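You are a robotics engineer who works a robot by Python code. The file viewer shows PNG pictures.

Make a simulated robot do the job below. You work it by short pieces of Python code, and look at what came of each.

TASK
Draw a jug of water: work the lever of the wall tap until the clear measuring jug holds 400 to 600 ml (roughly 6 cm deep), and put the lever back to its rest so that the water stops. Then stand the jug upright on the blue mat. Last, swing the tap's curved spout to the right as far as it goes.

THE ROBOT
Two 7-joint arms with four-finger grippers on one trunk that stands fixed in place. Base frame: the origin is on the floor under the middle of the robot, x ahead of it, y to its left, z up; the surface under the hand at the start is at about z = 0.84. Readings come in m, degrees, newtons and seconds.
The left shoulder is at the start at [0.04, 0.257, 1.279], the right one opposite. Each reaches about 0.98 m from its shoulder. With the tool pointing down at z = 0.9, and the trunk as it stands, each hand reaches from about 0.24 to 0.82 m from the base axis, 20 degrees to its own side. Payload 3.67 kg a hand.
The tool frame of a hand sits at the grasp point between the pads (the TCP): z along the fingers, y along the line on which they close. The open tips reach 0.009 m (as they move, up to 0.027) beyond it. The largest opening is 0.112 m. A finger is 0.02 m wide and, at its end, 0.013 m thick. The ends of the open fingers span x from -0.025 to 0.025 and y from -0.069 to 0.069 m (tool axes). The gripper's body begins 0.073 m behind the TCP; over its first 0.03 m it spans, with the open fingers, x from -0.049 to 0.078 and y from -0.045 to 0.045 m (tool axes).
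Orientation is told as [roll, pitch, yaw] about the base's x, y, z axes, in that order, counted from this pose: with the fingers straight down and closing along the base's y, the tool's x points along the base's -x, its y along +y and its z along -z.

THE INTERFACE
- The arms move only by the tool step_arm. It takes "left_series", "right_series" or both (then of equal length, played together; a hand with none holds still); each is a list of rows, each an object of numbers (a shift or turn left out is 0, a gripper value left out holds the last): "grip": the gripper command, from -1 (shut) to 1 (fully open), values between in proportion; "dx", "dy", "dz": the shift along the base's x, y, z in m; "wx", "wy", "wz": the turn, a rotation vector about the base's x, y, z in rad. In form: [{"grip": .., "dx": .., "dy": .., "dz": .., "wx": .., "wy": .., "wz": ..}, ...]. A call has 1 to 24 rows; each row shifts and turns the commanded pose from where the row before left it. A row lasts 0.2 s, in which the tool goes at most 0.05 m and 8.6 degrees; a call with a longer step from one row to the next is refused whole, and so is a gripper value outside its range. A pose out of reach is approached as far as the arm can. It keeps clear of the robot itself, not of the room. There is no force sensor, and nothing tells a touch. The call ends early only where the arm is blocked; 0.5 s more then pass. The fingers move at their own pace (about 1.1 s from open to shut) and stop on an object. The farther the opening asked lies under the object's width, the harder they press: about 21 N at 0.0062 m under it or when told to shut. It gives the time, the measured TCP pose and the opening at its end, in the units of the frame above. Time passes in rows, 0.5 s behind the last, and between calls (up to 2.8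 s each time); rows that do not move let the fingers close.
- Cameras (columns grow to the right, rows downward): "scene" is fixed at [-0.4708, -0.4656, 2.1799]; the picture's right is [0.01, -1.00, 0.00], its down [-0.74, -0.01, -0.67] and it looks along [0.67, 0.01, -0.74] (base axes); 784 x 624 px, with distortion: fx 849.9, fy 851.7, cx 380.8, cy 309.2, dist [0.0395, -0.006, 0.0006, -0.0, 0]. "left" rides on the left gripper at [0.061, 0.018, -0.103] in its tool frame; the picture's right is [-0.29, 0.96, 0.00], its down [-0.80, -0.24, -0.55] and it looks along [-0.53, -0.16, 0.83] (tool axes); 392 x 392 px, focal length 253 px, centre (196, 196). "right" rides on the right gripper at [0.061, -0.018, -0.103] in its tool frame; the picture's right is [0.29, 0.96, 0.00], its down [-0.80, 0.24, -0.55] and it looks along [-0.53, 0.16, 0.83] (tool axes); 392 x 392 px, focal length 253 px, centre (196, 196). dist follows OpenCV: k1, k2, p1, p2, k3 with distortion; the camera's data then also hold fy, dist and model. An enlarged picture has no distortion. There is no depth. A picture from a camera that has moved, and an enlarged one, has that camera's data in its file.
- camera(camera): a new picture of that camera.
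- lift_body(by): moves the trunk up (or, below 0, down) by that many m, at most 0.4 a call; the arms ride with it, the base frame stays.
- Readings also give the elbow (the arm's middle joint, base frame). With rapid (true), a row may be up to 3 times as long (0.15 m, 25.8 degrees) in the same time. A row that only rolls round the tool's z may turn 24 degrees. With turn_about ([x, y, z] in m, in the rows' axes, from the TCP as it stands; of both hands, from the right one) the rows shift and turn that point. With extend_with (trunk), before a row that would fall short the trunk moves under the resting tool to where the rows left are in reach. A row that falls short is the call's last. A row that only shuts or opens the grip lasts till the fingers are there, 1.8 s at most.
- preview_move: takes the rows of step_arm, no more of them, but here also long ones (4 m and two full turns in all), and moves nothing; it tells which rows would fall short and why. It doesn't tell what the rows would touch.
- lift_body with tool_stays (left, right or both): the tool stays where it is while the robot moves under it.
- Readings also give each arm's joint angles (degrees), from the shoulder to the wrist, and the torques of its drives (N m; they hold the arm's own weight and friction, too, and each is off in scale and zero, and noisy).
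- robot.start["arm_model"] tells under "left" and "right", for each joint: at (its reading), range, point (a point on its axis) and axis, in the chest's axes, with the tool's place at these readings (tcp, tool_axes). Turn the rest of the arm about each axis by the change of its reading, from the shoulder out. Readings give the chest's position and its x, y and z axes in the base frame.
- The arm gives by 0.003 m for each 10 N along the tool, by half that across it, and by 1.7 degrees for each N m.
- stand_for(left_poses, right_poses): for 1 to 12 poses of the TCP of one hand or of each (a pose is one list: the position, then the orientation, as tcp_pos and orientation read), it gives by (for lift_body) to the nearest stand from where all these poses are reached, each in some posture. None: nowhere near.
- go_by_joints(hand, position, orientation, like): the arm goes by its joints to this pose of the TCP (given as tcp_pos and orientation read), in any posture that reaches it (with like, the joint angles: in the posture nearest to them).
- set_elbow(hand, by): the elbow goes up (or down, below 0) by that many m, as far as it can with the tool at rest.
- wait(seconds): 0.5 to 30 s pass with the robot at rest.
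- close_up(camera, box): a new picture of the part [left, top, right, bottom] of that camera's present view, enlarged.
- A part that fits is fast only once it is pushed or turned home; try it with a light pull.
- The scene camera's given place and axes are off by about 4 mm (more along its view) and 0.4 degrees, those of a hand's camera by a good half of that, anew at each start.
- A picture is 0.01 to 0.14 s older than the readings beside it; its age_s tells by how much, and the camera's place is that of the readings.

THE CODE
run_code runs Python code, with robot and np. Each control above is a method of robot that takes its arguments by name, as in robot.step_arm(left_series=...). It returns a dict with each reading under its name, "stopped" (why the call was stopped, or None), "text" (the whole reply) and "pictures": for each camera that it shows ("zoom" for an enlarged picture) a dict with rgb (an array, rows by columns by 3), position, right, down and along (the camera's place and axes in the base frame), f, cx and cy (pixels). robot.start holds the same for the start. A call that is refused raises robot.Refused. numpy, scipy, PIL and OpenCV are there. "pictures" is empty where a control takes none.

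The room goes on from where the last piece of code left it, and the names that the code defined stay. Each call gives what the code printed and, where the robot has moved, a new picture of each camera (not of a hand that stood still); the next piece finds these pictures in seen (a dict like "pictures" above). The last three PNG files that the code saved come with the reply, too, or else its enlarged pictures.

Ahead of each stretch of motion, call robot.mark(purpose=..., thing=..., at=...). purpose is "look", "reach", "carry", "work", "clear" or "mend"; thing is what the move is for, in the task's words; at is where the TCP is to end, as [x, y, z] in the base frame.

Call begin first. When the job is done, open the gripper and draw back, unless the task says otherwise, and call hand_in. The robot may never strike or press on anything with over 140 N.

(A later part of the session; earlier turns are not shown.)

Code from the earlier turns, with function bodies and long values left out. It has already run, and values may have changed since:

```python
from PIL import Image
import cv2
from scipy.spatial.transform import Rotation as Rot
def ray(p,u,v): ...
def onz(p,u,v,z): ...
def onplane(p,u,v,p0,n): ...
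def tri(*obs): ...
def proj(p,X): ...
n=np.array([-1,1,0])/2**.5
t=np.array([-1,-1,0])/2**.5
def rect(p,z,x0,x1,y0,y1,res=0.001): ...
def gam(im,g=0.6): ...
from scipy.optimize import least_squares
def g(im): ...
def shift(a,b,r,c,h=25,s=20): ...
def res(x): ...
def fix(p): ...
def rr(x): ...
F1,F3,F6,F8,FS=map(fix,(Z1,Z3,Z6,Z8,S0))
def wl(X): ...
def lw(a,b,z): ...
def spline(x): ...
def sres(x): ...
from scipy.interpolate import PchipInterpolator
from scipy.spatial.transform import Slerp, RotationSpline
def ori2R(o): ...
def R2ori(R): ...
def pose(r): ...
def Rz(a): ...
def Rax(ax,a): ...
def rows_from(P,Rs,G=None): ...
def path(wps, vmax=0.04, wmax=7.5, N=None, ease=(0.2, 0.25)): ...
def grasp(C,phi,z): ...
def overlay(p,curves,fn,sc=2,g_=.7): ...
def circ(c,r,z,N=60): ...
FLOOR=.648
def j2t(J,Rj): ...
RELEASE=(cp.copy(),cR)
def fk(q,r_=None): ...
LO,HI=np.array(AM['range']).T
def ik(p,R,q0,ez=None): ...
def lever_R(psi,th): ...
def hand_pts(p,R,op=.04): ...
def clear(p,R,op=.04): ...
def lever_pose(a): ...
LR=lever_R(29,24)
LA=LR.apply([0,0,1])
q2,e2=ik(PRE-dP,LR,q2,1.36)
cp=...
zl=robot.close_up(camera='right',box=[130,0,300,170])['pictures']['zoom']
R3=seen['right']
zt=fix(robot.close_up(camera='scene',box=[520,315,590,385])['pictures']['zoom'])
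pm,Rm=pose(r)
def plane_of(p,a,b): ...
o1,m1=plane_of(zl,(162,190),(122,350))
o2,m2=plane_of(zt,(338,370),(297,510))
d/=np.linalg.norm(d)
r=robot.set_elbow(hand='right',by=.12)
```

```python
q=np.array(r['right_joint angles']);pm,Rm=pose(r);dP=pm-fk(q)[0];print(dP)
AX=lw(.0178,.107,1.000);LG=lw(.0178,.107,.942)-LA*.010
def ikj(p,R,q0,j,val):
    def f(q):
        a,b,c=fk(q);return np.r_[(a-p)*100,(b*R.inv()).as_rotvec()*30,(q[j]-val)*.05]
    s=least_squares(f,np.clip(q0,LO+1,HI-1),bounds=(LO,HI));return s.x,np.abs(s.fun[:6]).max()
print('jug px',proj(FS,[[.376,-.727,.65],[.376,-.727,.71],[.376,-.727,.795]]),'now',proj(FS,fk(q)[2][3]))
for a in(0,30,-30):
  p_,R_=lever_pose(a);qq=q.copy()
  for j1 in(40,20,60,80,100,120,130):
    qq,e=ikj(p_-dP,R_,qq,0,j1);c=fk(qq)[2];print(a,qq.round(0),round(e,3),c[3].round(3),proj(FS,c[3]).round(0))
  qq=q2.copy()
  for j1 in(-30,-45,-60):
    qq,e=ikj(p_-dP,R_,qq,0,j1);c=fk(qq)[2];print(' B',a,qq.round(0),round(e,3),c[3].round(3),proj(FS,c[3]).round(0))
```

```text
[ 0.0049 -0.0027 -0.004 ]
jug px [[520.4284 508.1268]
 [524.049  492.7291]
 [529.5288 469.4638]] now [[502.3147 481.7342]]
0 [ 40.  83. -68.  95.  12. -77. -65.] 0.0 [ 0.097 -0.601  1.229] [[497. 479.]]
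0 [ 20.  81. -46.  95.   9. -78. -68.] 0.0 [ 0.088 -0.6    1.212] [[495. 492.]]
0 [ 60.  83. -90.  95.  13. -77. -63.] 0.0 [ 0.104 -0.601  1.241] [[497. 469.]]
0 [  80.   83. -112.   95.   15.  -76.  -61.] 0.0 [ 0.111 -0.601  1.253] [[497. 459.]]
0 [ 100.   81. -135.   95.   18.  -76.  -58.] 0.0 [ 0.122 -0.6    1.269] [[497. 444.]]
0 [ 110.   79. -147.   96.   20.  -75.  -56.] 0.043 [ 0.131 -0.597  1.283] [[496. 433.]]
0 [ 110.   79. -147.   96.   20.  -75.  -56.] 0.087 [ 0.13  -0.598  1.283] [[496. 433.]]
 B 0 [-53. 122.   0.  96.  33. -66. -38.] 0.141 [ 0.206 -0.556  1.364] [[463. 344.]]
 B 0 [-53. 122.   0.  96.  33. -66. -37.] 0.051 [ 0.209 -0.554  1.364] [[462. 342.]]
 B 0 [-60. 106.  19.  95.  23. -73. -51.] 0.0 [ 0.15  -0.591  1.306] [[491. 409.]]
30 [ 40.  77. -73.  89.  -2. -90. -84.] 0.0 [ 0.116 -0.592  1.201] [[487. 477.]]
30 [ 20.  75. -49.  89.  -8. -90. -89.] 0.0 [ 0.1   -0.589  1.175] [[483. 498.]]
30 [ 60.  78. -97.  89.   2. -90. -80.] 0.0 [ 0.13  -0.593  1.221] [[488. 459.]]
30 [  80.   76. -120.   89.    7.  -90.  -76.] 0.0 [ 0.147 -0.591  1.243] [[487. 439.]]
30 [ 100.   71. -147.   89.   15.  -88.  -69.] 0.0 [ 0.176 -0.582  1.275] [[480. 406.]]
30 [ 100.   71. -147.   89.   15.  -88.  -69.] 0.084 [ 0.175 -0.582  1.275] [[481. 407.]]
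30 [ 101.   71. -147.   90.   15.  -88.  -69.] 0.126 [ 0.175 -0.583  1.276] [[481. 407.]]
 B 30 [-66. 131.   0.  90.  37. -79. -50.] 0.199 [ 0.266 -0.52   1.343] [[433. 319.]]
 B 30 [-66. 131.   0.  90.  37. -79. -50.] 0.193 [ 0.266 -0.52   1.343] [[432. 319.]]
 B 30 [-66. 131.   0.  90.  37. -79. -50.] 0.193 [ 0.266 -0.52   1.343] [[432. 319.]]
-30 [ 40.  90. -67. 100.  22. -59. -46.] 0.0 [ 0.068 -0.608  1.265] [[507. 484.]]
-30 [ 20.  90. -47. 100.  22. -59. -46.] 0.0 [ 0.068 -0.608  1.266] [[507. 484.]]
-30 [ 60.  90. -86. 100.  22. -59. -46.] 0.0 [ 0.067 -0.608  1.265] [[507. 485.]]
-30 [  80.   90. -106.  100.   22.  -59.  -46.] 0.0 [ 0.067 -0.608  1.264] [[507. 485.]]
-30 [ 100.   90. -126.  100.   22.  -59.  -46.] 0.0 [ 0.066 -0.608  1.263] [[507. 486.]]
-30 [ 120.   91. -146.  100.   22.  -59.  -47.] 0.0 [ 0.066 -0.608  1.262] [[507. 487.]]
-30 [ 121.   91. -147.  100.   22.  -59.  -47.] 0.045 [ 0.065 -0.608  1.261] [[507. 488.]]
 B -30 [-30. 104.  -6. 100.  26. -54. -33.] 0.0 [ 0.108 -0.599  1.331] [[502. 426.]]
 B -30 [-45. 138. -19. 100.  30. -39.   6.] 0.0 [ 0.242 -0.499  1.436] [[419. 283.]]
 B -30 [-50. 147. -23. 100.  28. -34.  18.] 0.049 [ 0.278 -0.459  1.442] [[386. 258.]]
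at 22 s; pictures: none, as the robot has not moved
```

```python
for nm,(p_,R_) in [('pre',(pm,Rm))]+[(a,lever_pose(a)) for a in(0,30,55,-30,-55)]:
  qq=np.array([12.4,84.7,-37.9,109,11.5,-88,-66.7])
  for ez in(1.2,1.15,1.1,1.05,1.0):
    qq,e=ik(p_-dP,R_,qq,ez);c=fk(qq)[2];print(nm,qq.round(0),round(e,3),c[3].round(3),proj(FS,c[3]).round(0),proj(FS,c[5]).round(0))
```

```text
pre [ -8.  79. -14. 109.   7. -89. -73.] 0.0 [ 0.061 -0.6    1.2  ] [[496. 516.]] [[401. 352.]]
pre [-13.  70.  -3. 109.   0. -89. -81.] 0.0 [ 0.044 -0.585  1.15 ] [[482. 547.]] [[401. 352.]]
pre [-13.  60.   3. 109.  -7. -89. -90.] 0.0 [ 0.032 -0.561  1.1  ] [[461. 572.]] [[401. 352.]]
pre [-11.  49.   8. 109. -15. -87. -99.] 0.0 [ 0.027 -0.525  1.05 ] [[433. 592.]] [[401. 352.]]
pre [  -8.   37.   13.  109.  -23.  -83. -110.] 0.0 [ 0.031 -0.473  1.   ] [[395. 603.]] [[401. 353.]]
0 [ 11.  79. -36.  95.   7. -78. -70.] 0.0 [ 0.083 -0.598  1.2  ] [[493. 500.]] [[438. 356.]]
0 [ -4.  70. -13.  95.   0. -79. -79.] 0.0 [ 0.063 -0.584  1.15 ] [[480. 533.]] [[438. 356.]]
0 [ -7.  60.  -2.  95.  -7. -78. -88.] 0.0 [ 0.051 -0.561  1.1  ] [[460. 559.]] [[438. 356.]]
0 [ -6.  49.   6.  95. -15. -76. -98.] 0.0 [ 0.047 -0.526  1.05 ] [[433. 578.]] [[438. 356.]]
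0 [  -3.   37.   14.   95.  -24.  -73. -109.] 0.0 [ 0.055 -0.473  1.   ] [[394. 587.]] [[438. 356.]]
30 [ 39.  77. -71.  89.  -2. -90. -84.] 0.0 [ 0.116 -0.592  1.2  ] [[486. 478.]] [[435. 375.]]
30 [  9.  71. -33.  89. -13. -89. -93.] 0.0 [ 0.087 -0.582  1.15 ] [[477. 516.]] [[435. 375.]]
30 [  -2.   61.  -14.   89.  -23.  -86. -102.] 0.0 [ 0.067 -0.56   1.1  ] [[459. 548.]] [[435. 375.]]
30 [  -4.   50.   -2.   89.  -33.  -81. -111.] 0.0 [ 0.055 -0.525  1.05 ] [[432. 572.]] [[435. 375.]]
30 [  -3.   37.    9.   89.  -44.  -74. -120.] 0.0 [ 0.056 -0.473  1.   ] [[394. 586.]] [[435. 375.]]
55 [ 50.  75. -90.  84. -11. -97. -97.] 0.0 [ 0.133 -0.588  1.2  ] [[482. 466.]] [[442. 396.]]
55 [  14.   71.  -45.   84.  -25.  -94. -106.] 0.0 [ 0.096 -0.581  1.15 ] [[476. 510.]] [[442. 396.]]
55 [  -0.   61.  -21.   84.  -37.  -89. -115.] 0.0 [ 0.069 -0.56   1.1  ] [[459. 546.]] [[442. 396.]]
55 [  -5.   50.   -5.   84.  -49.  -82. -122.] 0.0 [ 0.053 -0.525  1.05 ] [[432. 574.]] [[442. 396.]]
55 [  -5.   37.    7.   84.  -61.  -73. -129.] 0.0 [ 0.05  -0.473  1.   ] [[395. 591.]] [[442. 396.]]
-30 [ 121.   91. -147.  100.   22.  -59.  -47.] 0.012 [ 0.065 -0.608  1.262] [[507. 488.]] [[454. 350.]]
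-30 [ 121.   91. -147.  100.   22.  -59.  -47.] 0.022 [ 0.065 -0.608  1.261] [[507. 488.]] [[454. 350.]]
-30 [ 121.   91. -147.  100.   22.  -59.  -47.] 0.032 [ 0.065 -0.608  1.261] [[507. 488.]] [[454. 350.]]
-30 [ 121.   91. -147.  100.   22.  -59.  -47.] 0.043 [ 0.065 -0.608  1.261] [[507. 488.]] [[454. 350.]]
-30 [ 121.   91. -147.  100.   22.  -59.  -47.] 0.053 [ 0.065 -0.608  1.261] [[507. 488.]] [[454. 350.]]
-55 [ 131.  104. -147.  102.   25.  -45.  -44.] 0.006 [ 0.008 -0.602  1.215] [[502. 549.]] [[474. 355.]]
-55 [ 131.  104. -147.  103.   25.  -45.  -44.] 0.025 [ 0.008 -0.602  1.214] [[502. 550.]] [[474. 355.]]
-55 [ 131.  104. -147.  103.   25.  -45.  -45.] 0.044 [ 0.008 -0.602  1.214] [[502. 550.]] [[474. 355.]]
-55 [ 131.  104. -147.  103.   25.  -45.  -45.] 0.063 [ 0.007 -0.602  1.213] [[502. 551.]] [[474. 355.]]
-55 [ 131.  104. -147.  103.   25.  -45.  -45.] 0.083 [ 0.007 -0.602  1.213] [[502. 551.]] [[474. 355.]]
at 22 s; pictures: none, as the robot has not moved
```

```python
r=robot.set_elbow(hand='right',by=-.17);print(r['text'])
zj=fix(robot.close_up(camera='scene',box=[470,425,590,545])['pictures']['zoom'])
```

```text
time: 25.9
left_tcp_pos: [0.5071, -0.012, 1.3108]
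left_orientation: [0.0, 0.0, 0.1]
left_opening: 0.1121
left_joint angles: [112.4, 19.2, -81.9, 86.6, -69.1, 105.9, -108.1]
left_joint torques: [21.09, 2.78, 10.83, -5.08, -0.25, -0.07, 0.01]
left_elbow: [0.353, 0.343, 1.4133]
right_tcp_pos: [0.4856, -0.6798, 0.982]
right_orientation: [0.4, 65.4, 106.4]
right_opening: 0.0415
right_joint angles: [-12.1, 53.6, 5.6, 109.0, -11.6, -87.9, -95.1]
right_joint torques: [10.96, 17.44, 11.02, 8.62, -1.78, 0.21, 0.06]
right_elbow: [0.0282, -0.5395, 1.0738]
trunk travel left (down, up): [-0.399, 0.115]
chest position: [0.0045, -0.0018, 1.2777]
chest axes: [[1.0, 0.0, -0.0039], [0.0, 1.0, 0.0019], [0.0039, -0.0019, 1.0]]
at 26 s; pictures: scene, 040_zoom.png
```

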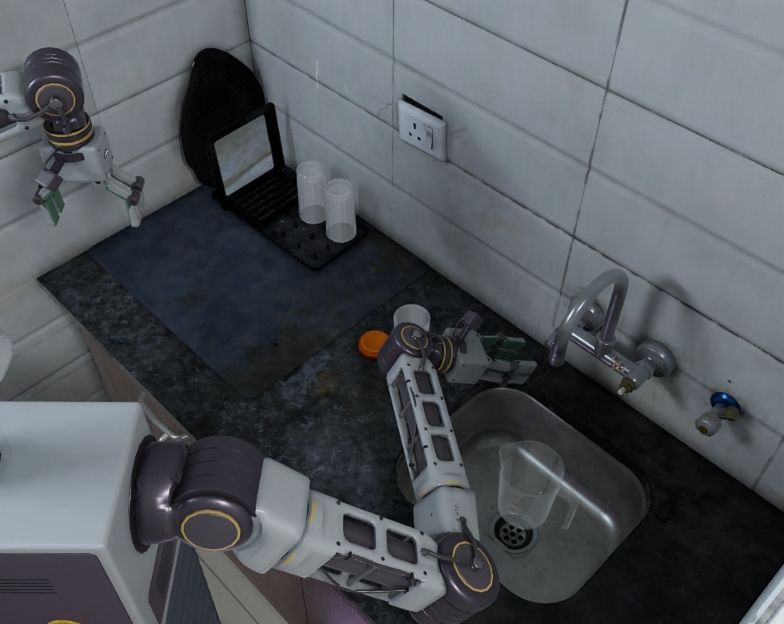

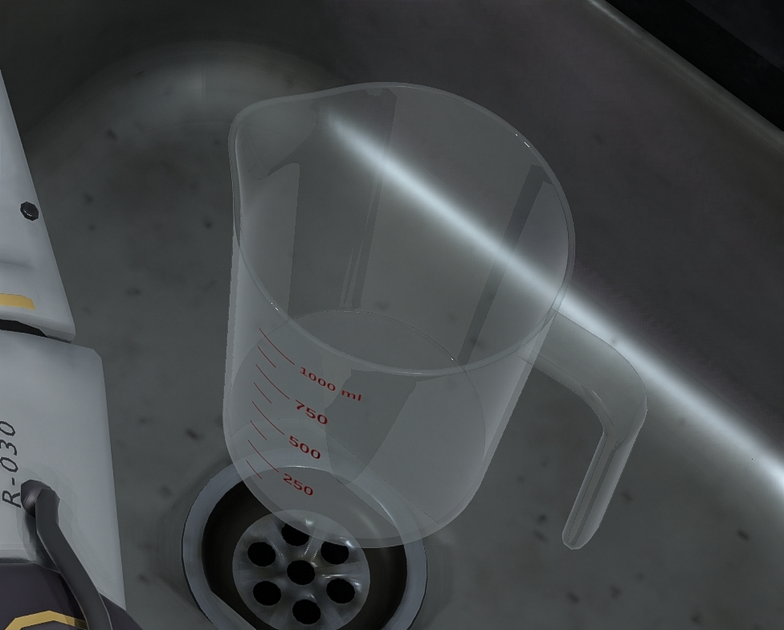

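```python
rim=[(575,250),(560,185),(520,135),(460,97),(420,87),(555,310),(500,358),(430,374),(360,364),(300,330),(262,290)]
foot=[(225,430),(245,480),(290,520),(350,543),(400,547),(450,522),(478,485)]
def jr(x):
    return [np.hypot(*(onz(zj,*uv,x[2]+.1456)[:2]-x[:2]))-.0598 for uv in rim]+[np.hypot(*(onz(zj,*uv,x[2]+.002)[:2]-x[:2]))-.0495 for uv in foot]+[(x[2]-.65)*.2]
s=least_squares(jr,[.376,-.727,.65]);print(s.x,wl(s.x),s.fun);JP=s.x.copy()
def wallz(p,u,v,J):
    o,d=ray(p,u,v)
    f=lambda z:np.hypot(*((o+d*(z-o[2])/d[2])[:2]-J[:2]))-(.0495+(z-J[2])*.0103/.1456)
    zz=np.linspace(J[2]+.2,J[2]-.01,2000);vv=np.array([f(z) for z in zz]);return zz[np.argmax(vv<0)]-J[2]
print([round(wallz(zj,*uv,JP),4) for uv in[(278,476),(284,436),(290,400),(295,363)]])
pm,Rm=pose(r)
P,Rs=path([(pm,Rm),(LG,LR)],vmax=.025)
robot.mark(purpose='reach',thing='lever of the wall tap',at=LG.tolist())
r=robot.step_arm(right_series=rows_from(P,Rs,[None]+[-.4]*(len(P)-1)));print(r['text']);print(wl(pose(r)[0]),wl(LG))
```

```text
[ 0.3797 -0.7331  0.6488] [0.0954 0.2138 0.6488] [-0.0001 -0.0001 -0.0005  0.     -0.0004 -0.0006 -0.0004 -0.0005 -0.0001
 -0.0006 -0.0003  0.0005  0.0002 -0.0009 -0.0005  0.0016  0.0007 -0.
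 -0.0002]
[np.float64(0.0312), np.float64(0.0642), np.float64(0.0933), np.float64(0.1217)]
time: 27.2
left_tcp_pos: [0.5069, -0.012, 1.3105]
left_orientation: [0.0, 0.0, 0.1]
left_opening: 0.1121
left_joint angles: [112.4, 19.3, -81.9, 86.7, -69.1, 105.9, -108.1]
left_joint torques: [21.64, 1.7, 10.65, -4.83, -0.06, 0.11, -0.05]
left_elbow: [0.3527, 0.3432, 1.4158]
right_tcp_pos: [0.5049, -0.7445, 0.9459]
right_orientation: [-0.3, 66.5, 105.4]
right_opening: 0.0337
right_joint angles: [-7.6, 54.1, 2.6, 95.6, -12.6, -77.3, -92.8]
right_joint torques: [11.43, 19.68, 11.99, 8.46, -1.61, 0.17, 0.08]
right_elbow: [0.0442, -0.5419, 1.0734]
right joints allow a turn about the tool's z of: [360.0, -100.0]
trunk travel left (down, up): [-0.399, 0.115]
chest position: [0.0046, -0.0021, 1.2776]
chest axes: [[1.0, 0.0, -0.004], [0.0, 1.0, 0.0021], [0.004, -0.0021, 1.0]]
[0.015  0.1173 0.9459] [0.0134 0.115  0.9461]
at 27 s; pictures: scene, right
```

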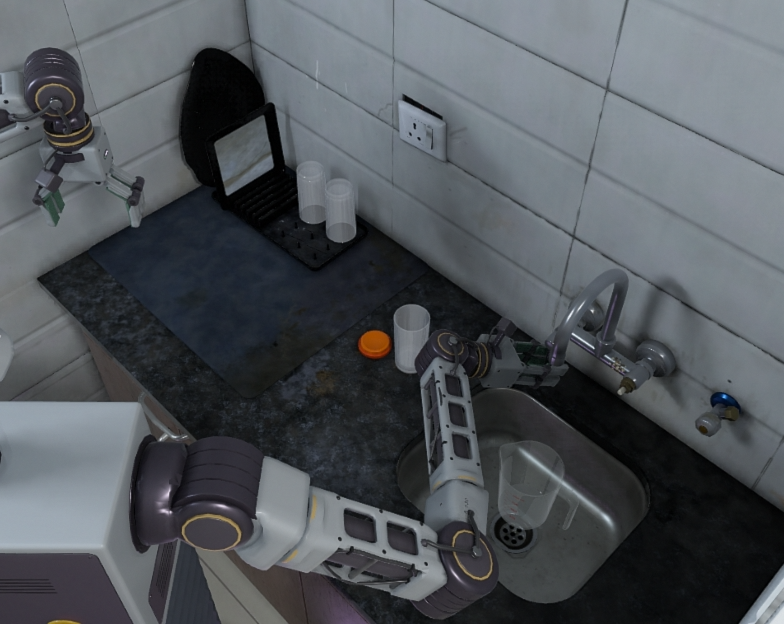

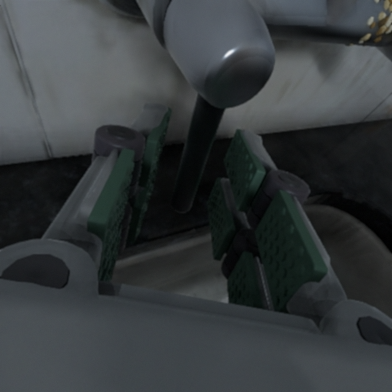

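```python
zm=robot.close_up(camera='right',box=[110,20,310,220])['pictures']['zoom'];R4=seen['right']
pm,Rm=pose(r)
overlay(zm,[(np.array([lw(.018,.107+.1*(.942-z),z) for z in np.linspace(.917,1,30)]),(255,0,0)),(np.array([pm+Rm.apply([x,0,.01]) for x in np.linspace(-.025,.025,11)]),(0,255,0))],'o.png',2,.55)
X,e=tri((R4,184,207),(zl,121.5,356),(zt,296,515));print(wl(X),e,Rm.inv().apply(X-pm))
X,e=tri((R4,242,78),(zl,196,156),(zt,335,277));print(wl(X),e,Rm.inv().apply(X-pm))
```

```text
[0.0183 0.1128 0.9191] [0.004, 0.002, 0.0036] [-0.0224  0.0008  0.0157]
[0.018  0.1141 0.9999] [0.0017, 0.0016, 0.0007] [ 0.0512  0.001  -0.0176]
at 27 s; pictures: o.png
```

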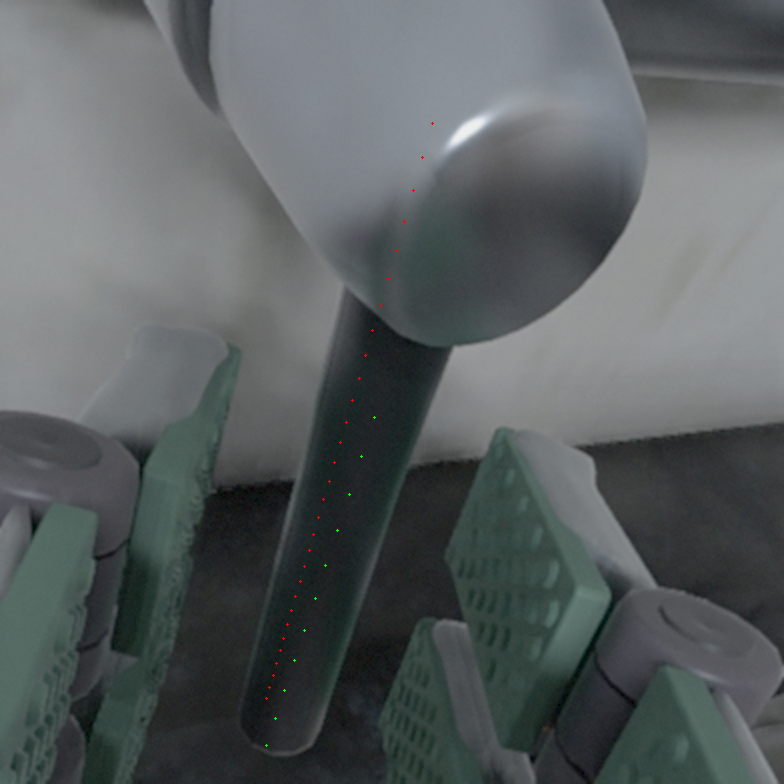

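```python
r=robot.step_arm(right_series=[dict(dx=float(LA[0]*.003),dy=float(LA[1]*.003),dz=float(LA[2]*.003),grip=-.6),dict(grip=-.9)])
G0=pose(r);rG=r;print(r['right_opening'],r['right_joint torques'],wl(G0[0]))
HG=r['pictures'].get('right')
AX=lw(.018,.108,1.000);ang=0.
def turn(angs):
    global ang
    A_=[ang]+list(angs);Ps=[AX+Rax(n,a).apply(G0[0]-AX) for a in A_];Rs=[Rax(n,a)*G0[1] for a in A_]
    ang=A_[-1];return rows_from(Ps,Rs)
def state(r):
    p_,R_=pose(r);w=np.degrees((R_*G0[1].inv()).as_rotvec());ex=AX+Rax(n,ang).apply(G0[0]-AX)
    print('t',r['time'],'cmd',ang,'rot(t,n,z)',np.round([w@t,w@n,w[2]],1),'pos err',np.round(wl(p_)-wl(ex),4),'open',r['right_opening'],'tq',r['right_joint torques'],r['stopped'])
robot.mark(purpose='work',thing='lever of the wall tap',at=(AX+Rax(n,20).apply(G0[0]-AX)).tolist())
r=robot.step_arm(right_series=turn([2,4]));state(r)
```

```text
0.011 [10.55, 20.05, 13.12, 6.13, -1.86, -0.84, 0.3] [0.0138 0.1141 0.9439]
t 28.9 cmd 4 rot(t,n,z) [0.1 3.2 0.1] pos err [-0.0012  0.0006  0.0007] open 0.011 tq [10.03, 20.88, 13.1, 4.88, -2.02, -1.1, -0.03] None
at 29 s; pictures: scene, right
```

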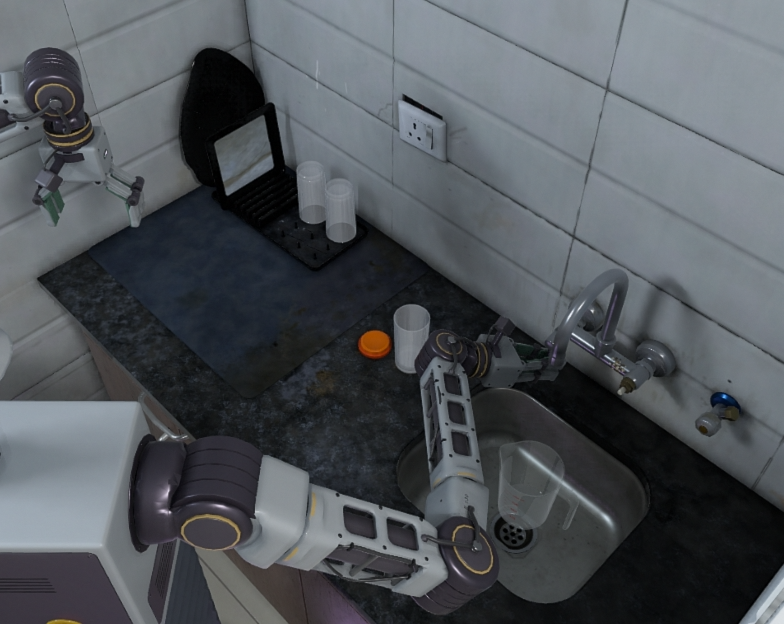

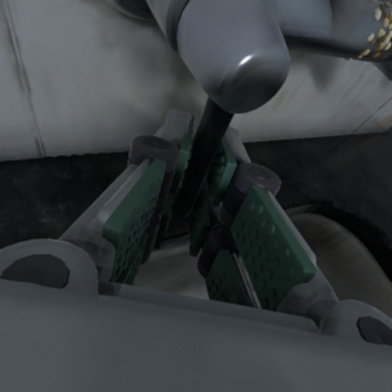

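```python
zn=robot.close_up(camera='right',box=[110,30,310,230])['pictures']['zoom']
def rod(a): return np.array([AX+Rax(n,a).apply(lw(.0185,.109+.1*(.942-z),z)-AX) for z in np.linspace(.917,1,30)])
overlay(zn,[(rod(0),(255,0,0)),(rod(4),(0,255,0))],'o.png',2,.55)
zt2=fix(robot.close_up(camera='scene',box=[520,315,590,385])['pictures']['zoom'])
overlay(zt2,[(rod(0),(255,0,0)),(rod(4),(0,255,0))],'o2.png',1,.55)
```

```text
at 29 s; pictures: o.png, o2.png
```

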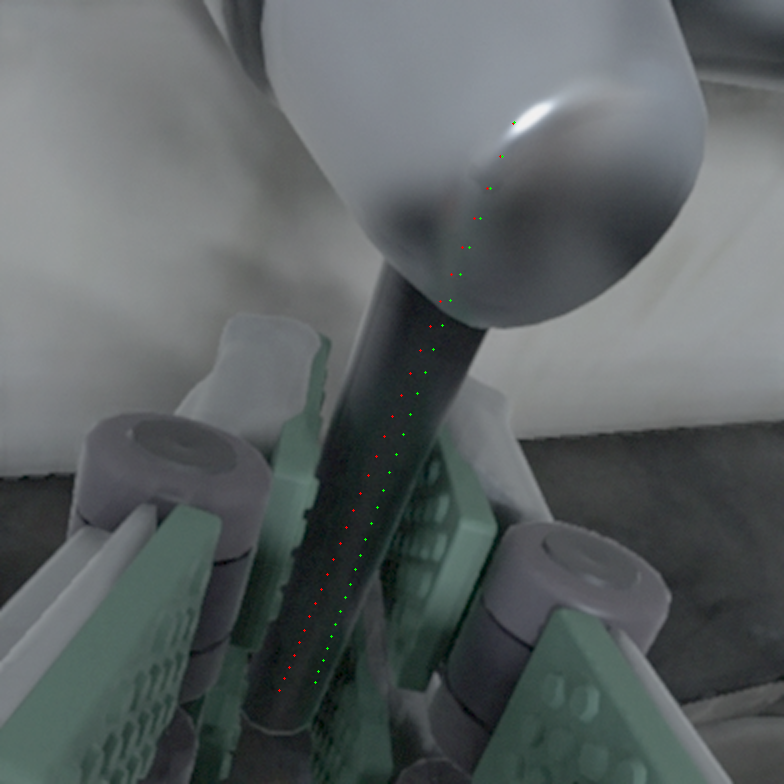

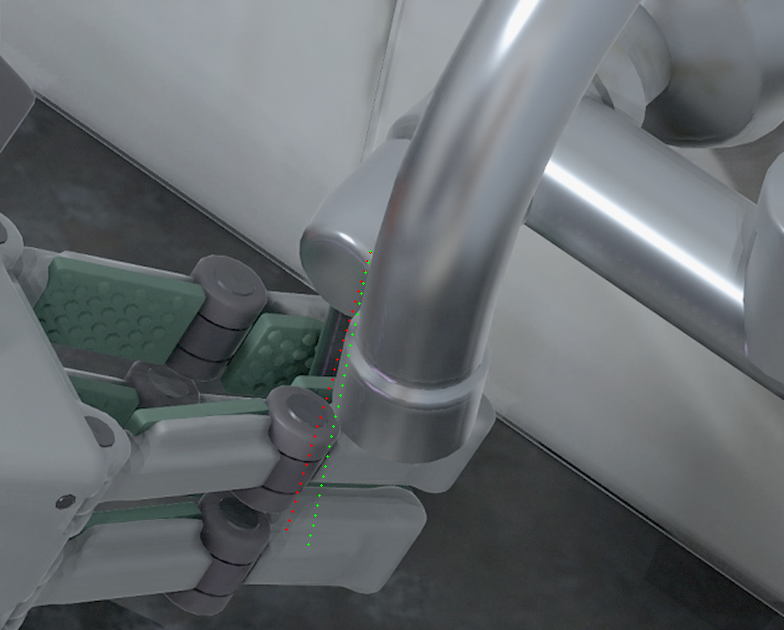

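```python
robot.mark(purpose='work',thing='lever of the wall tap',at=(AX+Rax(n,-20).apply(G0[0]-AX)).tolist())
r=robot.step_arm(right_series=turn([0,-4,-7]));state(r)
zn=robot.close_up(camera='right',box=[110,30,310,230])['pictures']['zoom']
overlay(zn,[(rod(0),(255,0,0)),(rod(-7),(0,255,0))],'o.png',2,.55)
zt2=fix(robot.close_up(camera='scene',box=[520,315,590,385])['pictures']['zoom'])
overlay(zt2,[(rod(0),(255,0,0)),(rod(-7),(0,255,0))],'o2.png',1,.55)
```

```text
t 29.8 cmd -7 rot(t,n,z) [-0.1 -6.6 -0.1] pos err [-0.001   0.0004  0.0001] open 0.011 tq [9.97, 19.11, 12.68, 6.7, -1.65, -0.7, 0.42] None
at 30 s; pictures: scene, right, o.png, o2.png
```

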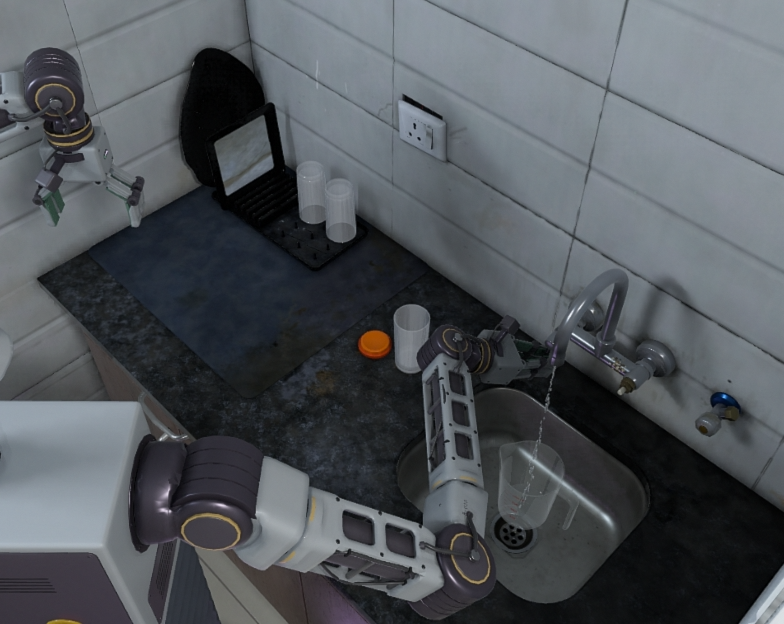

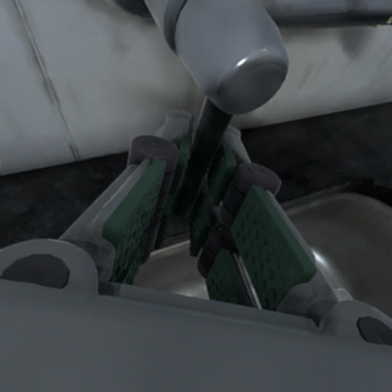

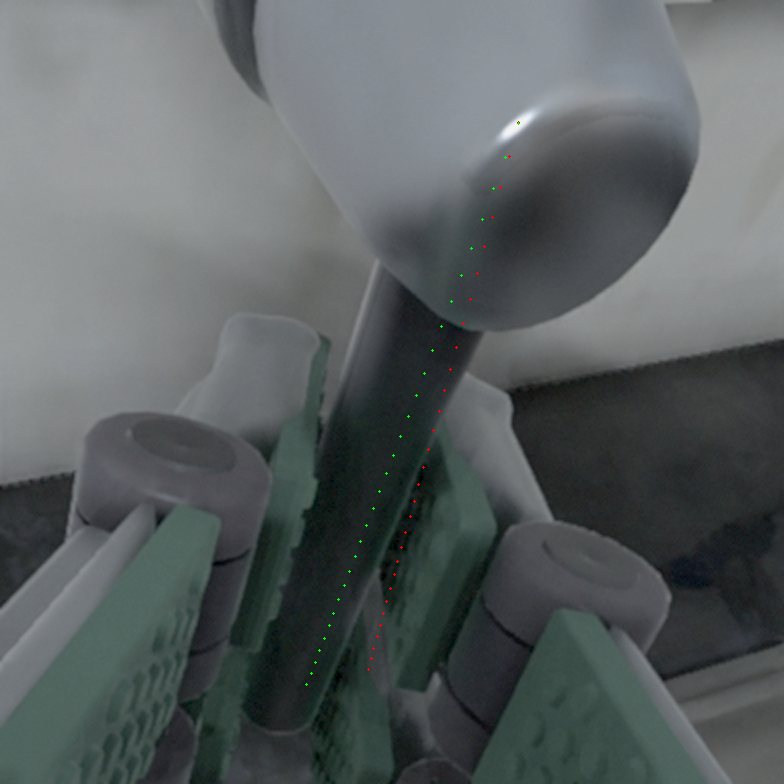

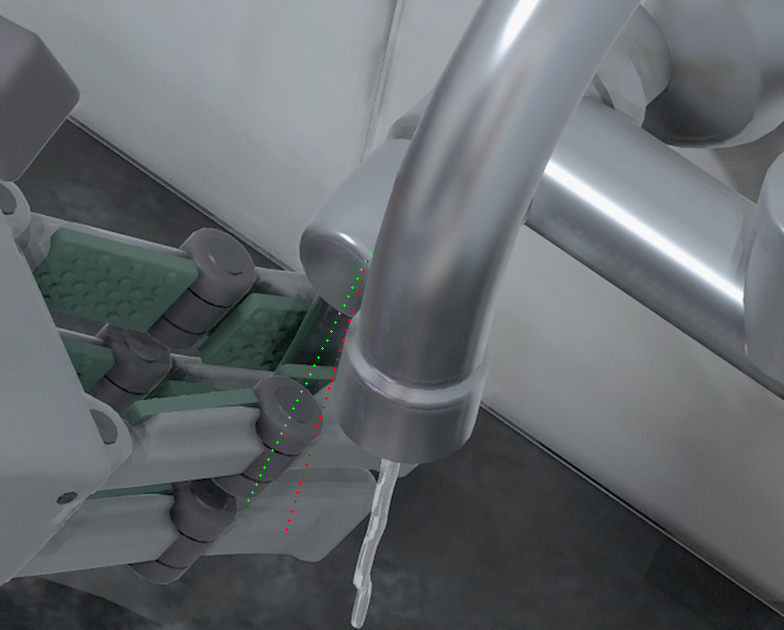

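```python
def jugpic(fn,levels=()):
    z=robot.close_up(camera='scene',box=[470,425,590,545]);p=fix(z['pictures']['zoom'])
    overlay(p,[(circ(JP,.048+h*.0707,JP[2]+h,40),c) for h,c in levels],fn,1,.8);print('pic',z.get('time'));return p
r=robot.step_arm(right_series=turn([-12,-16,-18]));state(r)
j1=jugpic('j1.png')
```

```text
t 34.3 cmd -18 rot(t,n,z) [ -0.2 -17.5   0. ] pos err [-0.0001  0.0008 -0.0003] open 0.011 tq [11.88, 20.21, 13.0, 6.77, -1.86, 0.05, 0.38] None
pic None
at 35 s; pictures: scene, right, j1.png
```

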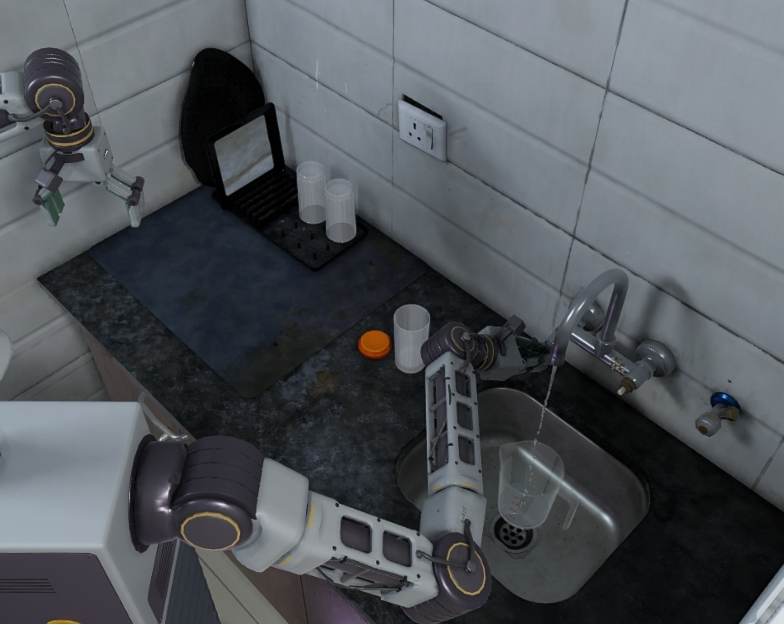

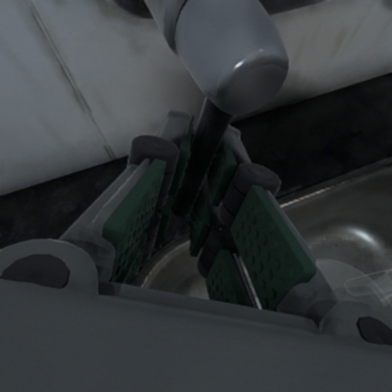

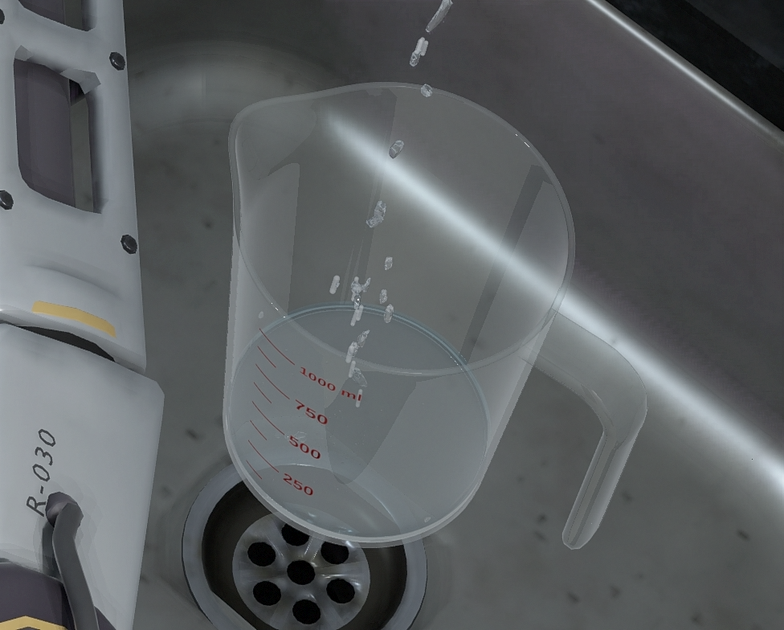

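```python
from scipy.ndimage import map_coordinates
E=zj['rgb'].astype(float)
def level(p):
    I=p['rgb'].astype(float);D=(I[...,2]+I[...,1]-2*I[...,0])-(E[...,2]+E[...,1]-2*E[...,0]);D=cv2.GaussianBlur(D,(0,0),1)
    hs=np.arange(.003,.125,.0005);a=np.radians(np.linspace(-75,35,80));sc=[]
    for h in hs:
        rr_=.0478+h*.0707;uv=proj(p,np.stack([JP[0]+rr_*np.cos(a),JP[1]+rr_*np.sin(a),np.full(80,JP[2]+h)],1))
        sc.append(np.median(map_coordinates(D,[uv[:,1],uv[:,0]],order=1)))
    sc=np.array(sc);i=sc.argmax();return round(hs[i],4),round(sc[i],1)
def ml(h): return float(np.interp(h,[.003,.0312,.0642,.0933,.1217],[0,250,500,750,1000]))
print('j1',level(j1))
j2=jugpic('j2.png');print(level(j2))
r=robot.wait(seconds=2);print(r['time'])
j3=jugpic('j3.png');print(level(j3))
```

```text
j1 (np.float64(0.0085), np.float64(21.4))
pic None
(np.float64(0.014), np.float64(20.5))
39.9
pic None
(np.float64(0.0185), np.float64(20.8))
at 40 s; pictures: scene, j2.png, j3.png
```

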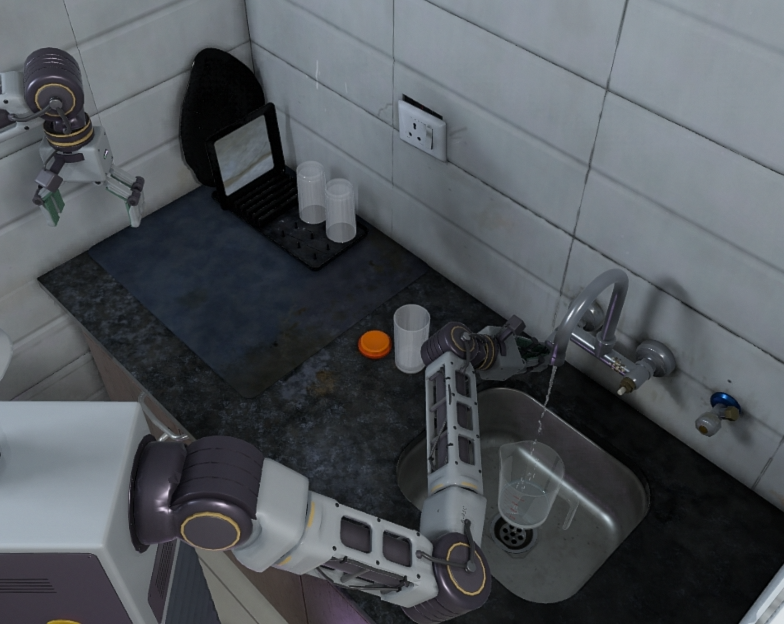

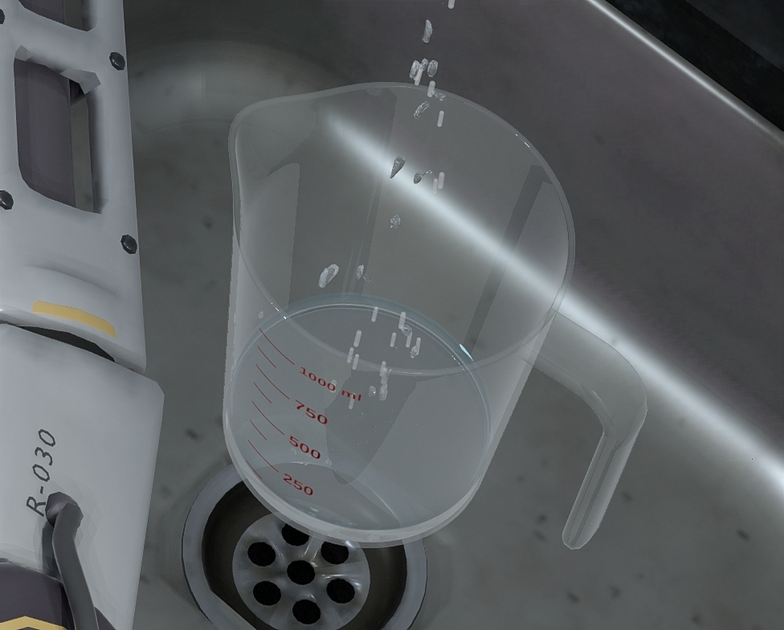

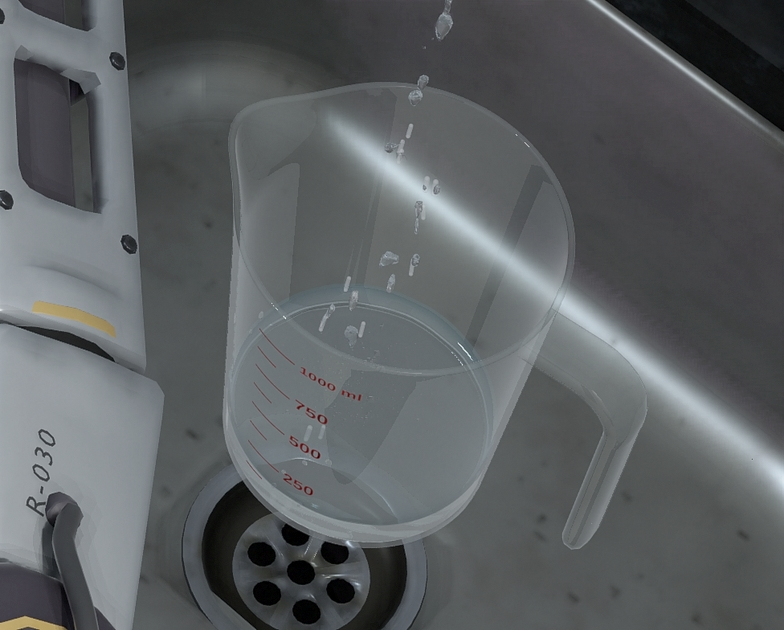

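```python
r=robot.wait(seconds=13);print(r['time'])
j4=jugpic('j4.png');h,sc=level(j4);print(h,sc,ml(h))
```

```text
56.0
pic None
0.0485 21.6 381.0606060606061
at 56 s; pictures: scene, j4.png
```

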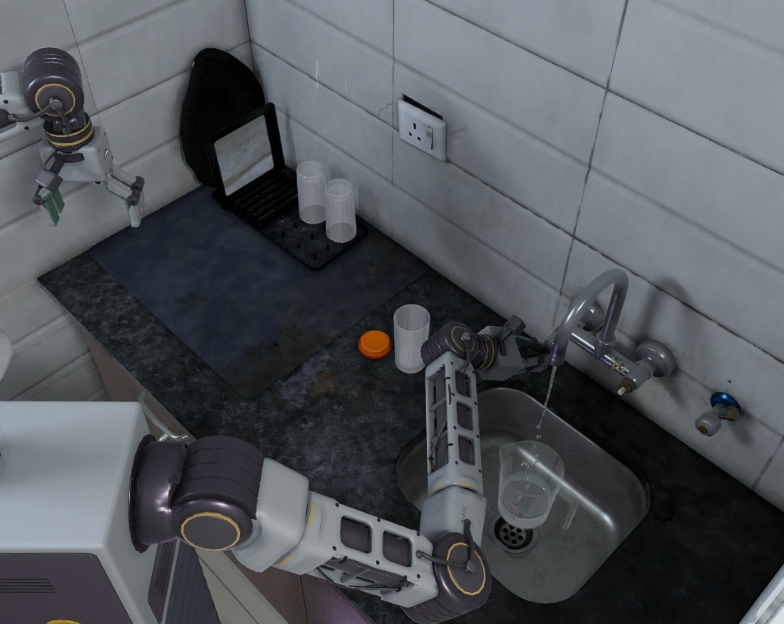

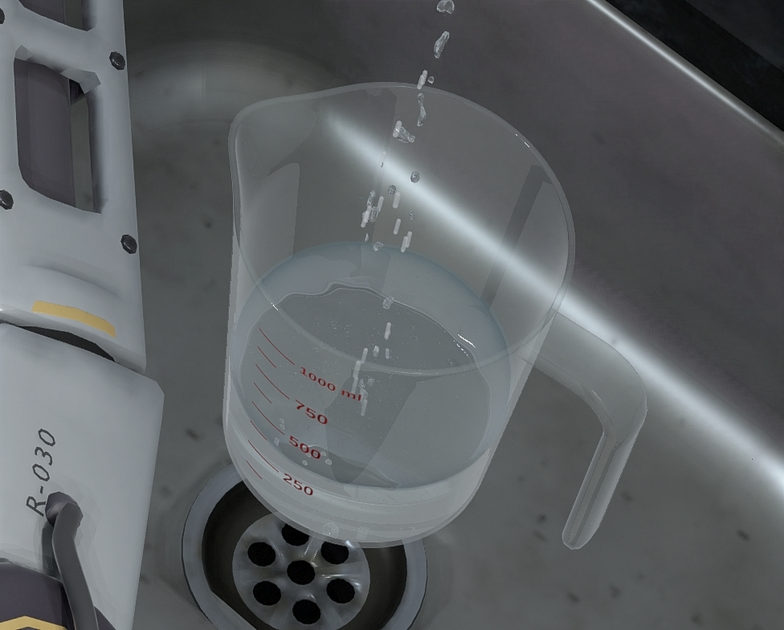

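```python
r=robot.wait(seconds=4.7);print(r['time'])
robot.mark(purpose='work',thing='lever of the wall tap',at=(AX+Rax(n,4.5).apply(G0[0]-AX)).tolist())
r=robot.step_arm(right_series=turn([-13,-6,0,3,4.5]));state(r)
r=robot.wait(seconds=1)
j5=jugpic('j5.png');h,sc=level(j5);print(h,sc,ml(h))
zt2=fix(robot.close_up(camera='scene',box=[520,315,590,385])['pictures']['zoom'])
overlay(zt2,[(rod(0),(255,0,0))],'o2.png',1,.55)
```

```text
63.8
t 65.4 cmd 4.5 rot(t,n,z) [ 0.1  3.4 -0.1] pos err [-0.0012  0.0011  0.0015] open 0.011 tq [9.57, 20.25, 13.29, 4.24, -2.25, -1.67, -0.22] None
pic None
0.0635 20.7 494.69696969696975
at 66 s; pictures: scene, right, j5.png, o2.png
```

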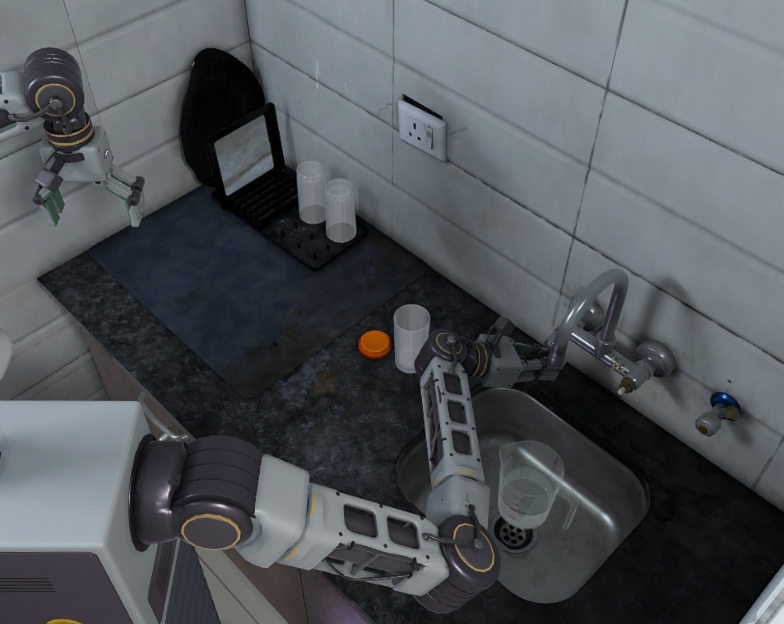

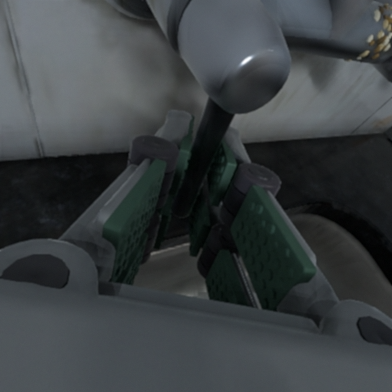

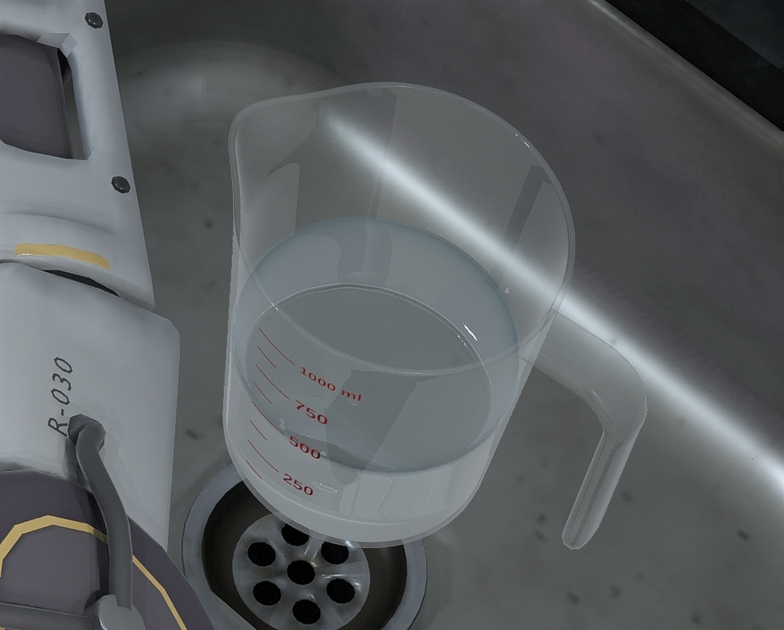

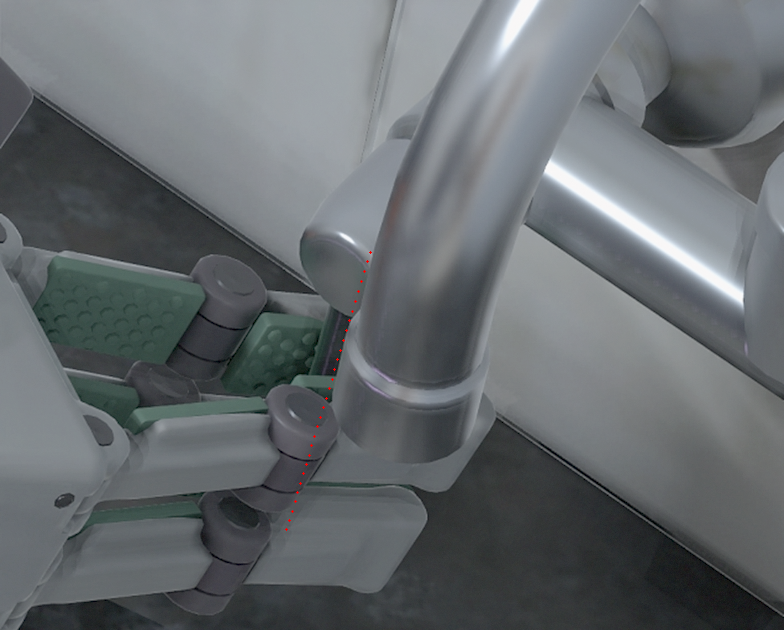

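```python
pm,Rm=pose(r);q=np.array(r['right_joint angles']);print(q,r['right_elbow'])
JR=RELEASE[1]*Rz(180);JG=RELEASE[0].copy();print(wl(JG),R2ori(JR))
a0=Rm.apply([0,0,1]);aj=JR.apply([0,0,1])
back=pm-a0*.055;above=JG-aj*.062
sl=Slerp([0,1],Rot.concatenate([Rm,JR]))
Wp=PchipInterpolator([0,.35,.7,1],[back-a0*.22,lw(-.045,.365,1.075),lw(.045,.345,1.075),above-aj*.22])
wps=[(pm,Rm)]+[(Wp(s_)+sl(s_).apply([0,0,.22]),sl(s_)) for s_ in np.linspace(0,1,9)]
P,Rs=path(wps,vmax=.04,wmax=8,ease=(.12,.2));print(len(P)-1)
qq=q.copy()
for a,b in zip(P,Rs):
    qq,e=ik(a-dP,b,qq,1.1);print(wl(a).round(3),wl(a-b.apply([0,0,.22])).round(3),{k:float(v) for k,v in clear(a,b).items()},qq.round(0),round(e,2))
rows=rows_from(P,Rs)
MAT=np.array([.69,-.15,.843]);JSb=np.array([JP[0],JP[1],FLOOR]);offj=JG-JSb
for dyaw in(0,30,60):
    q3=qq.copy()
    for nm,(a,b) in dict(grip=(JG,JR),up=(lw(.08,.39,1.02),JR),mid=(np.array([.42,-.35,1.02]),Rz(dyaw/2)*JR),mat=(MAT+Rz(dyaw).apply(offj),Rz(dyaw)*JR)).items():
        q3,e=ik(a-dP,b,q3,1.15);print(dyaw,nm,a.round(3),q3.round(0),round(e,2),fk(q3)[2][3].round(2))
```

```text
[ -6.4  55.3   0.   94.4 -13.6 -78.  -93.8] [0.0506, -0.5462, 1.0768]
[0.0944 0.2699 0.7766] [-4.  0. 45.]
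15
[0.017 0.115 0.945] [-0.086  0.292  1.027] {'spout': 0.067, 'glass': 0.065, 'counter': 0.07, 'low': 0.91, 'stream': 0.069} [ -7.  60.  -4.  95. -10. -79. -90.] 0.0
[0.007 0.126 0.952] [-0.096  0.302  1.034] {'spout': 0.073, 'glass': 0.063, 'counter': 0.077, 'low': 0.917, 'stream': 0.071} [ -7.  60.  -3.  97. -10. -82. -90.] 0.0
[-0.008  0.152  0.964] [-0.111  0.329  1.046] {'spout': 0.093, 'glass': 0.061, 'counter': 0.094, 'low': 0.929, 'stream': 0.075} [ -9.  60.  -2. 103. -10. -86. -90.] 0.0
[0.005 0.177 0.96 ] [-0.102  0.344  1.057] {'spout': 0.092, 'glass': 0.073, 'counter': 0.102, 'low': 0.926, 'stream': 0.055} [-15.  60.   3. 107.  -6. -89. -87.] 0.0
[0.026 0.202 0.95 ] [-0.083  0.354  1.065] {'spout': 0.082, 'glass': 0.093, 'counter': 0.11, 'low': 0.913, 'stream': 0.033} [-21.  58.  11. 110.  -1. -91. -84.] 0.0
[0.043 0.222 0.94 ] [-0.066  0.36   1.072] {'spout': 0.067, 'glass': 0.11, 'counter': 0.115, 'low': 0.9, 'stream': 0.003} [-26.  57.  16. 112.   5. -92. -81.] 0.0
[0.056 0.242 0.926] [-0.049  0.365  1.074] {'spout': 0.069, 'glass': 0.125, 'counter': 0.116, 'low': 0.885, 'stream': 0.024} [-31.  55.  21. 114.  10. -93. -77.] 0.0
[0.071 0.258 0.911] [-0.028  0.366  1.075] {'spout': 0.063, 'glass': 0.143, 'counter': 0.12, 'low': 0.87, 'stream': 0.017} [-34.  54.  25. 114.  16. -92. -74.] 0.0
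[0.086 0.273 0.897] [-0.005  0.365  1.075] {'spout': 0.06, 'glass': 0.162, 'counter': 0.116, 'low': 0.855, 'stream': 0.007} [-38.  52.  30. 114.  22. -91. -71.] 0.0
[0.101 0.283 0.885] [0.021 0.359 1.075] {'spout': 0.07, 'glass': 0.182, 'counter': 0.109, 'low': 0.844, 'stream': 0.021} [-40.  50.  34. 113.  28. -90. -69.] 0.0
[0.106 0.286 0.875] [0.04  0.348 1.075] {'spout': 0.071, 'glass': 0.193, 'counter': 0.107, 'low': 0.835, 'stream': 0.023} [-40.  50.  35. 111.  34. -89. -67.] 0.0
[0.107 0.286 0.865] [0.056 0.334 1.074] {'spout': 0.06, 'glass': 0.203, 'counter': 0.107, 'low': 0.827, 'stream': 0.028} [-40.  50.  37. 108.  40. -88. -65.] 0.0
[0.103 0.284 0.855] [0.071 0.319 1.069] {'spout': 0.046, 'glass': 0.211, 'counter': 0.11, 'low': 0.819, 'stream': 0.028} [-39.  50.  37. 104.  47. -86. -63.] 0.0
[0.1   0.28  0.846] [0.083 0.305 1.064] {'spout': 0.024, 'glass': 0.22, 'counter': 0.115, 'low': 0.814, 'stream': 0.019} [-38.  51.  36. 101.  52. -85. -61.] 0.0
[0.096 0.276 0.841] [0.091 0.295 1.06 ] {'spout': 0.012, 'glass': 0.225, 'counter': 0.12, 'low': 0.811, 'stream': 0.013} [-36.  52.  36.  98.  56. -84. -61.] 0.0
[0.094 0.274 0.838] [0.094 0.29  1.058] {'spout': 0.01, 'glass': 0.228, 'counter': 0.122, 'low': 0.809, 'stream': 0.008} [-36.  52.  35.  97.  57. -84. -60.] 0.0
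0 grip [ 0.341 -0.693  0.777] [-42.  63.  24.  90.  67. -67. -56.] 0.0 [-0.03 -0.58  1.15]
0 up [ 0.266 -0.598  1.02 ] [ -57.   47.   67.  128.   71. -102.  -49.] 0.0 [-0.14 -0.53  1.15]
0 mid [ 0.42 -0.35  1.02] [-66.  96.  60. 131.  84. -84.   2.] 0.01 [ 0.11 -0.6   1.29]
0 mat [ 0.651 -0.11   0.972] [-66. 147.  51.  96. 104. -57.   9.] 4.03 [ 0.33 -0.43  1.39]
30 grip [ 0.341 -0.693  0.777] [-42.  63.  24.  90.  67. -67. -56.] 0.0 [-0.03 -0.58  1.15]
30 up [ 0.266 -0.598  1.02 ] [ -57.   47.   67.  128.   71. -102.  -49.] 0.0 [-0.14 -0.53  1.15]
30 mid [ 0.42 -0.35  1.02] [-66.  95.  60. 131.  84. -83. -14.] 0.01 [ 0.1  -0.6   1.29]
30 mat [ 0.636 -0.135  0.972] [-66. 147.  50.  96. 105. -57. -22.] 2.42 [ 0.33 -0.43  1.38]
60 grip [ 0.341 -0.693  0.777] [-42.  63.  24.  90.  67. -67. -56.] 0.0 [-0.03 -0.58  1.15]
60 up [ 0.266 -0.598  1.02 ] [ -57.   47.   67.  128.   71. -102.  -49.] 0.0 [-0.14 -0.53  1.15]
60 mid [ 0.42 -0.35  1.02] [-66.  94.  60. 131.  84. -82. -29.] 0.01 [ 0.1  -0.6   1.29]
60 mat [ 0.636 -0.164  0.972] [-66. 147.  48.  93. 108. -56. -56.] 1.33 [ 0.33 -0.43  1.38]
at 66 s; pictures: none, as the robot has not moved
```

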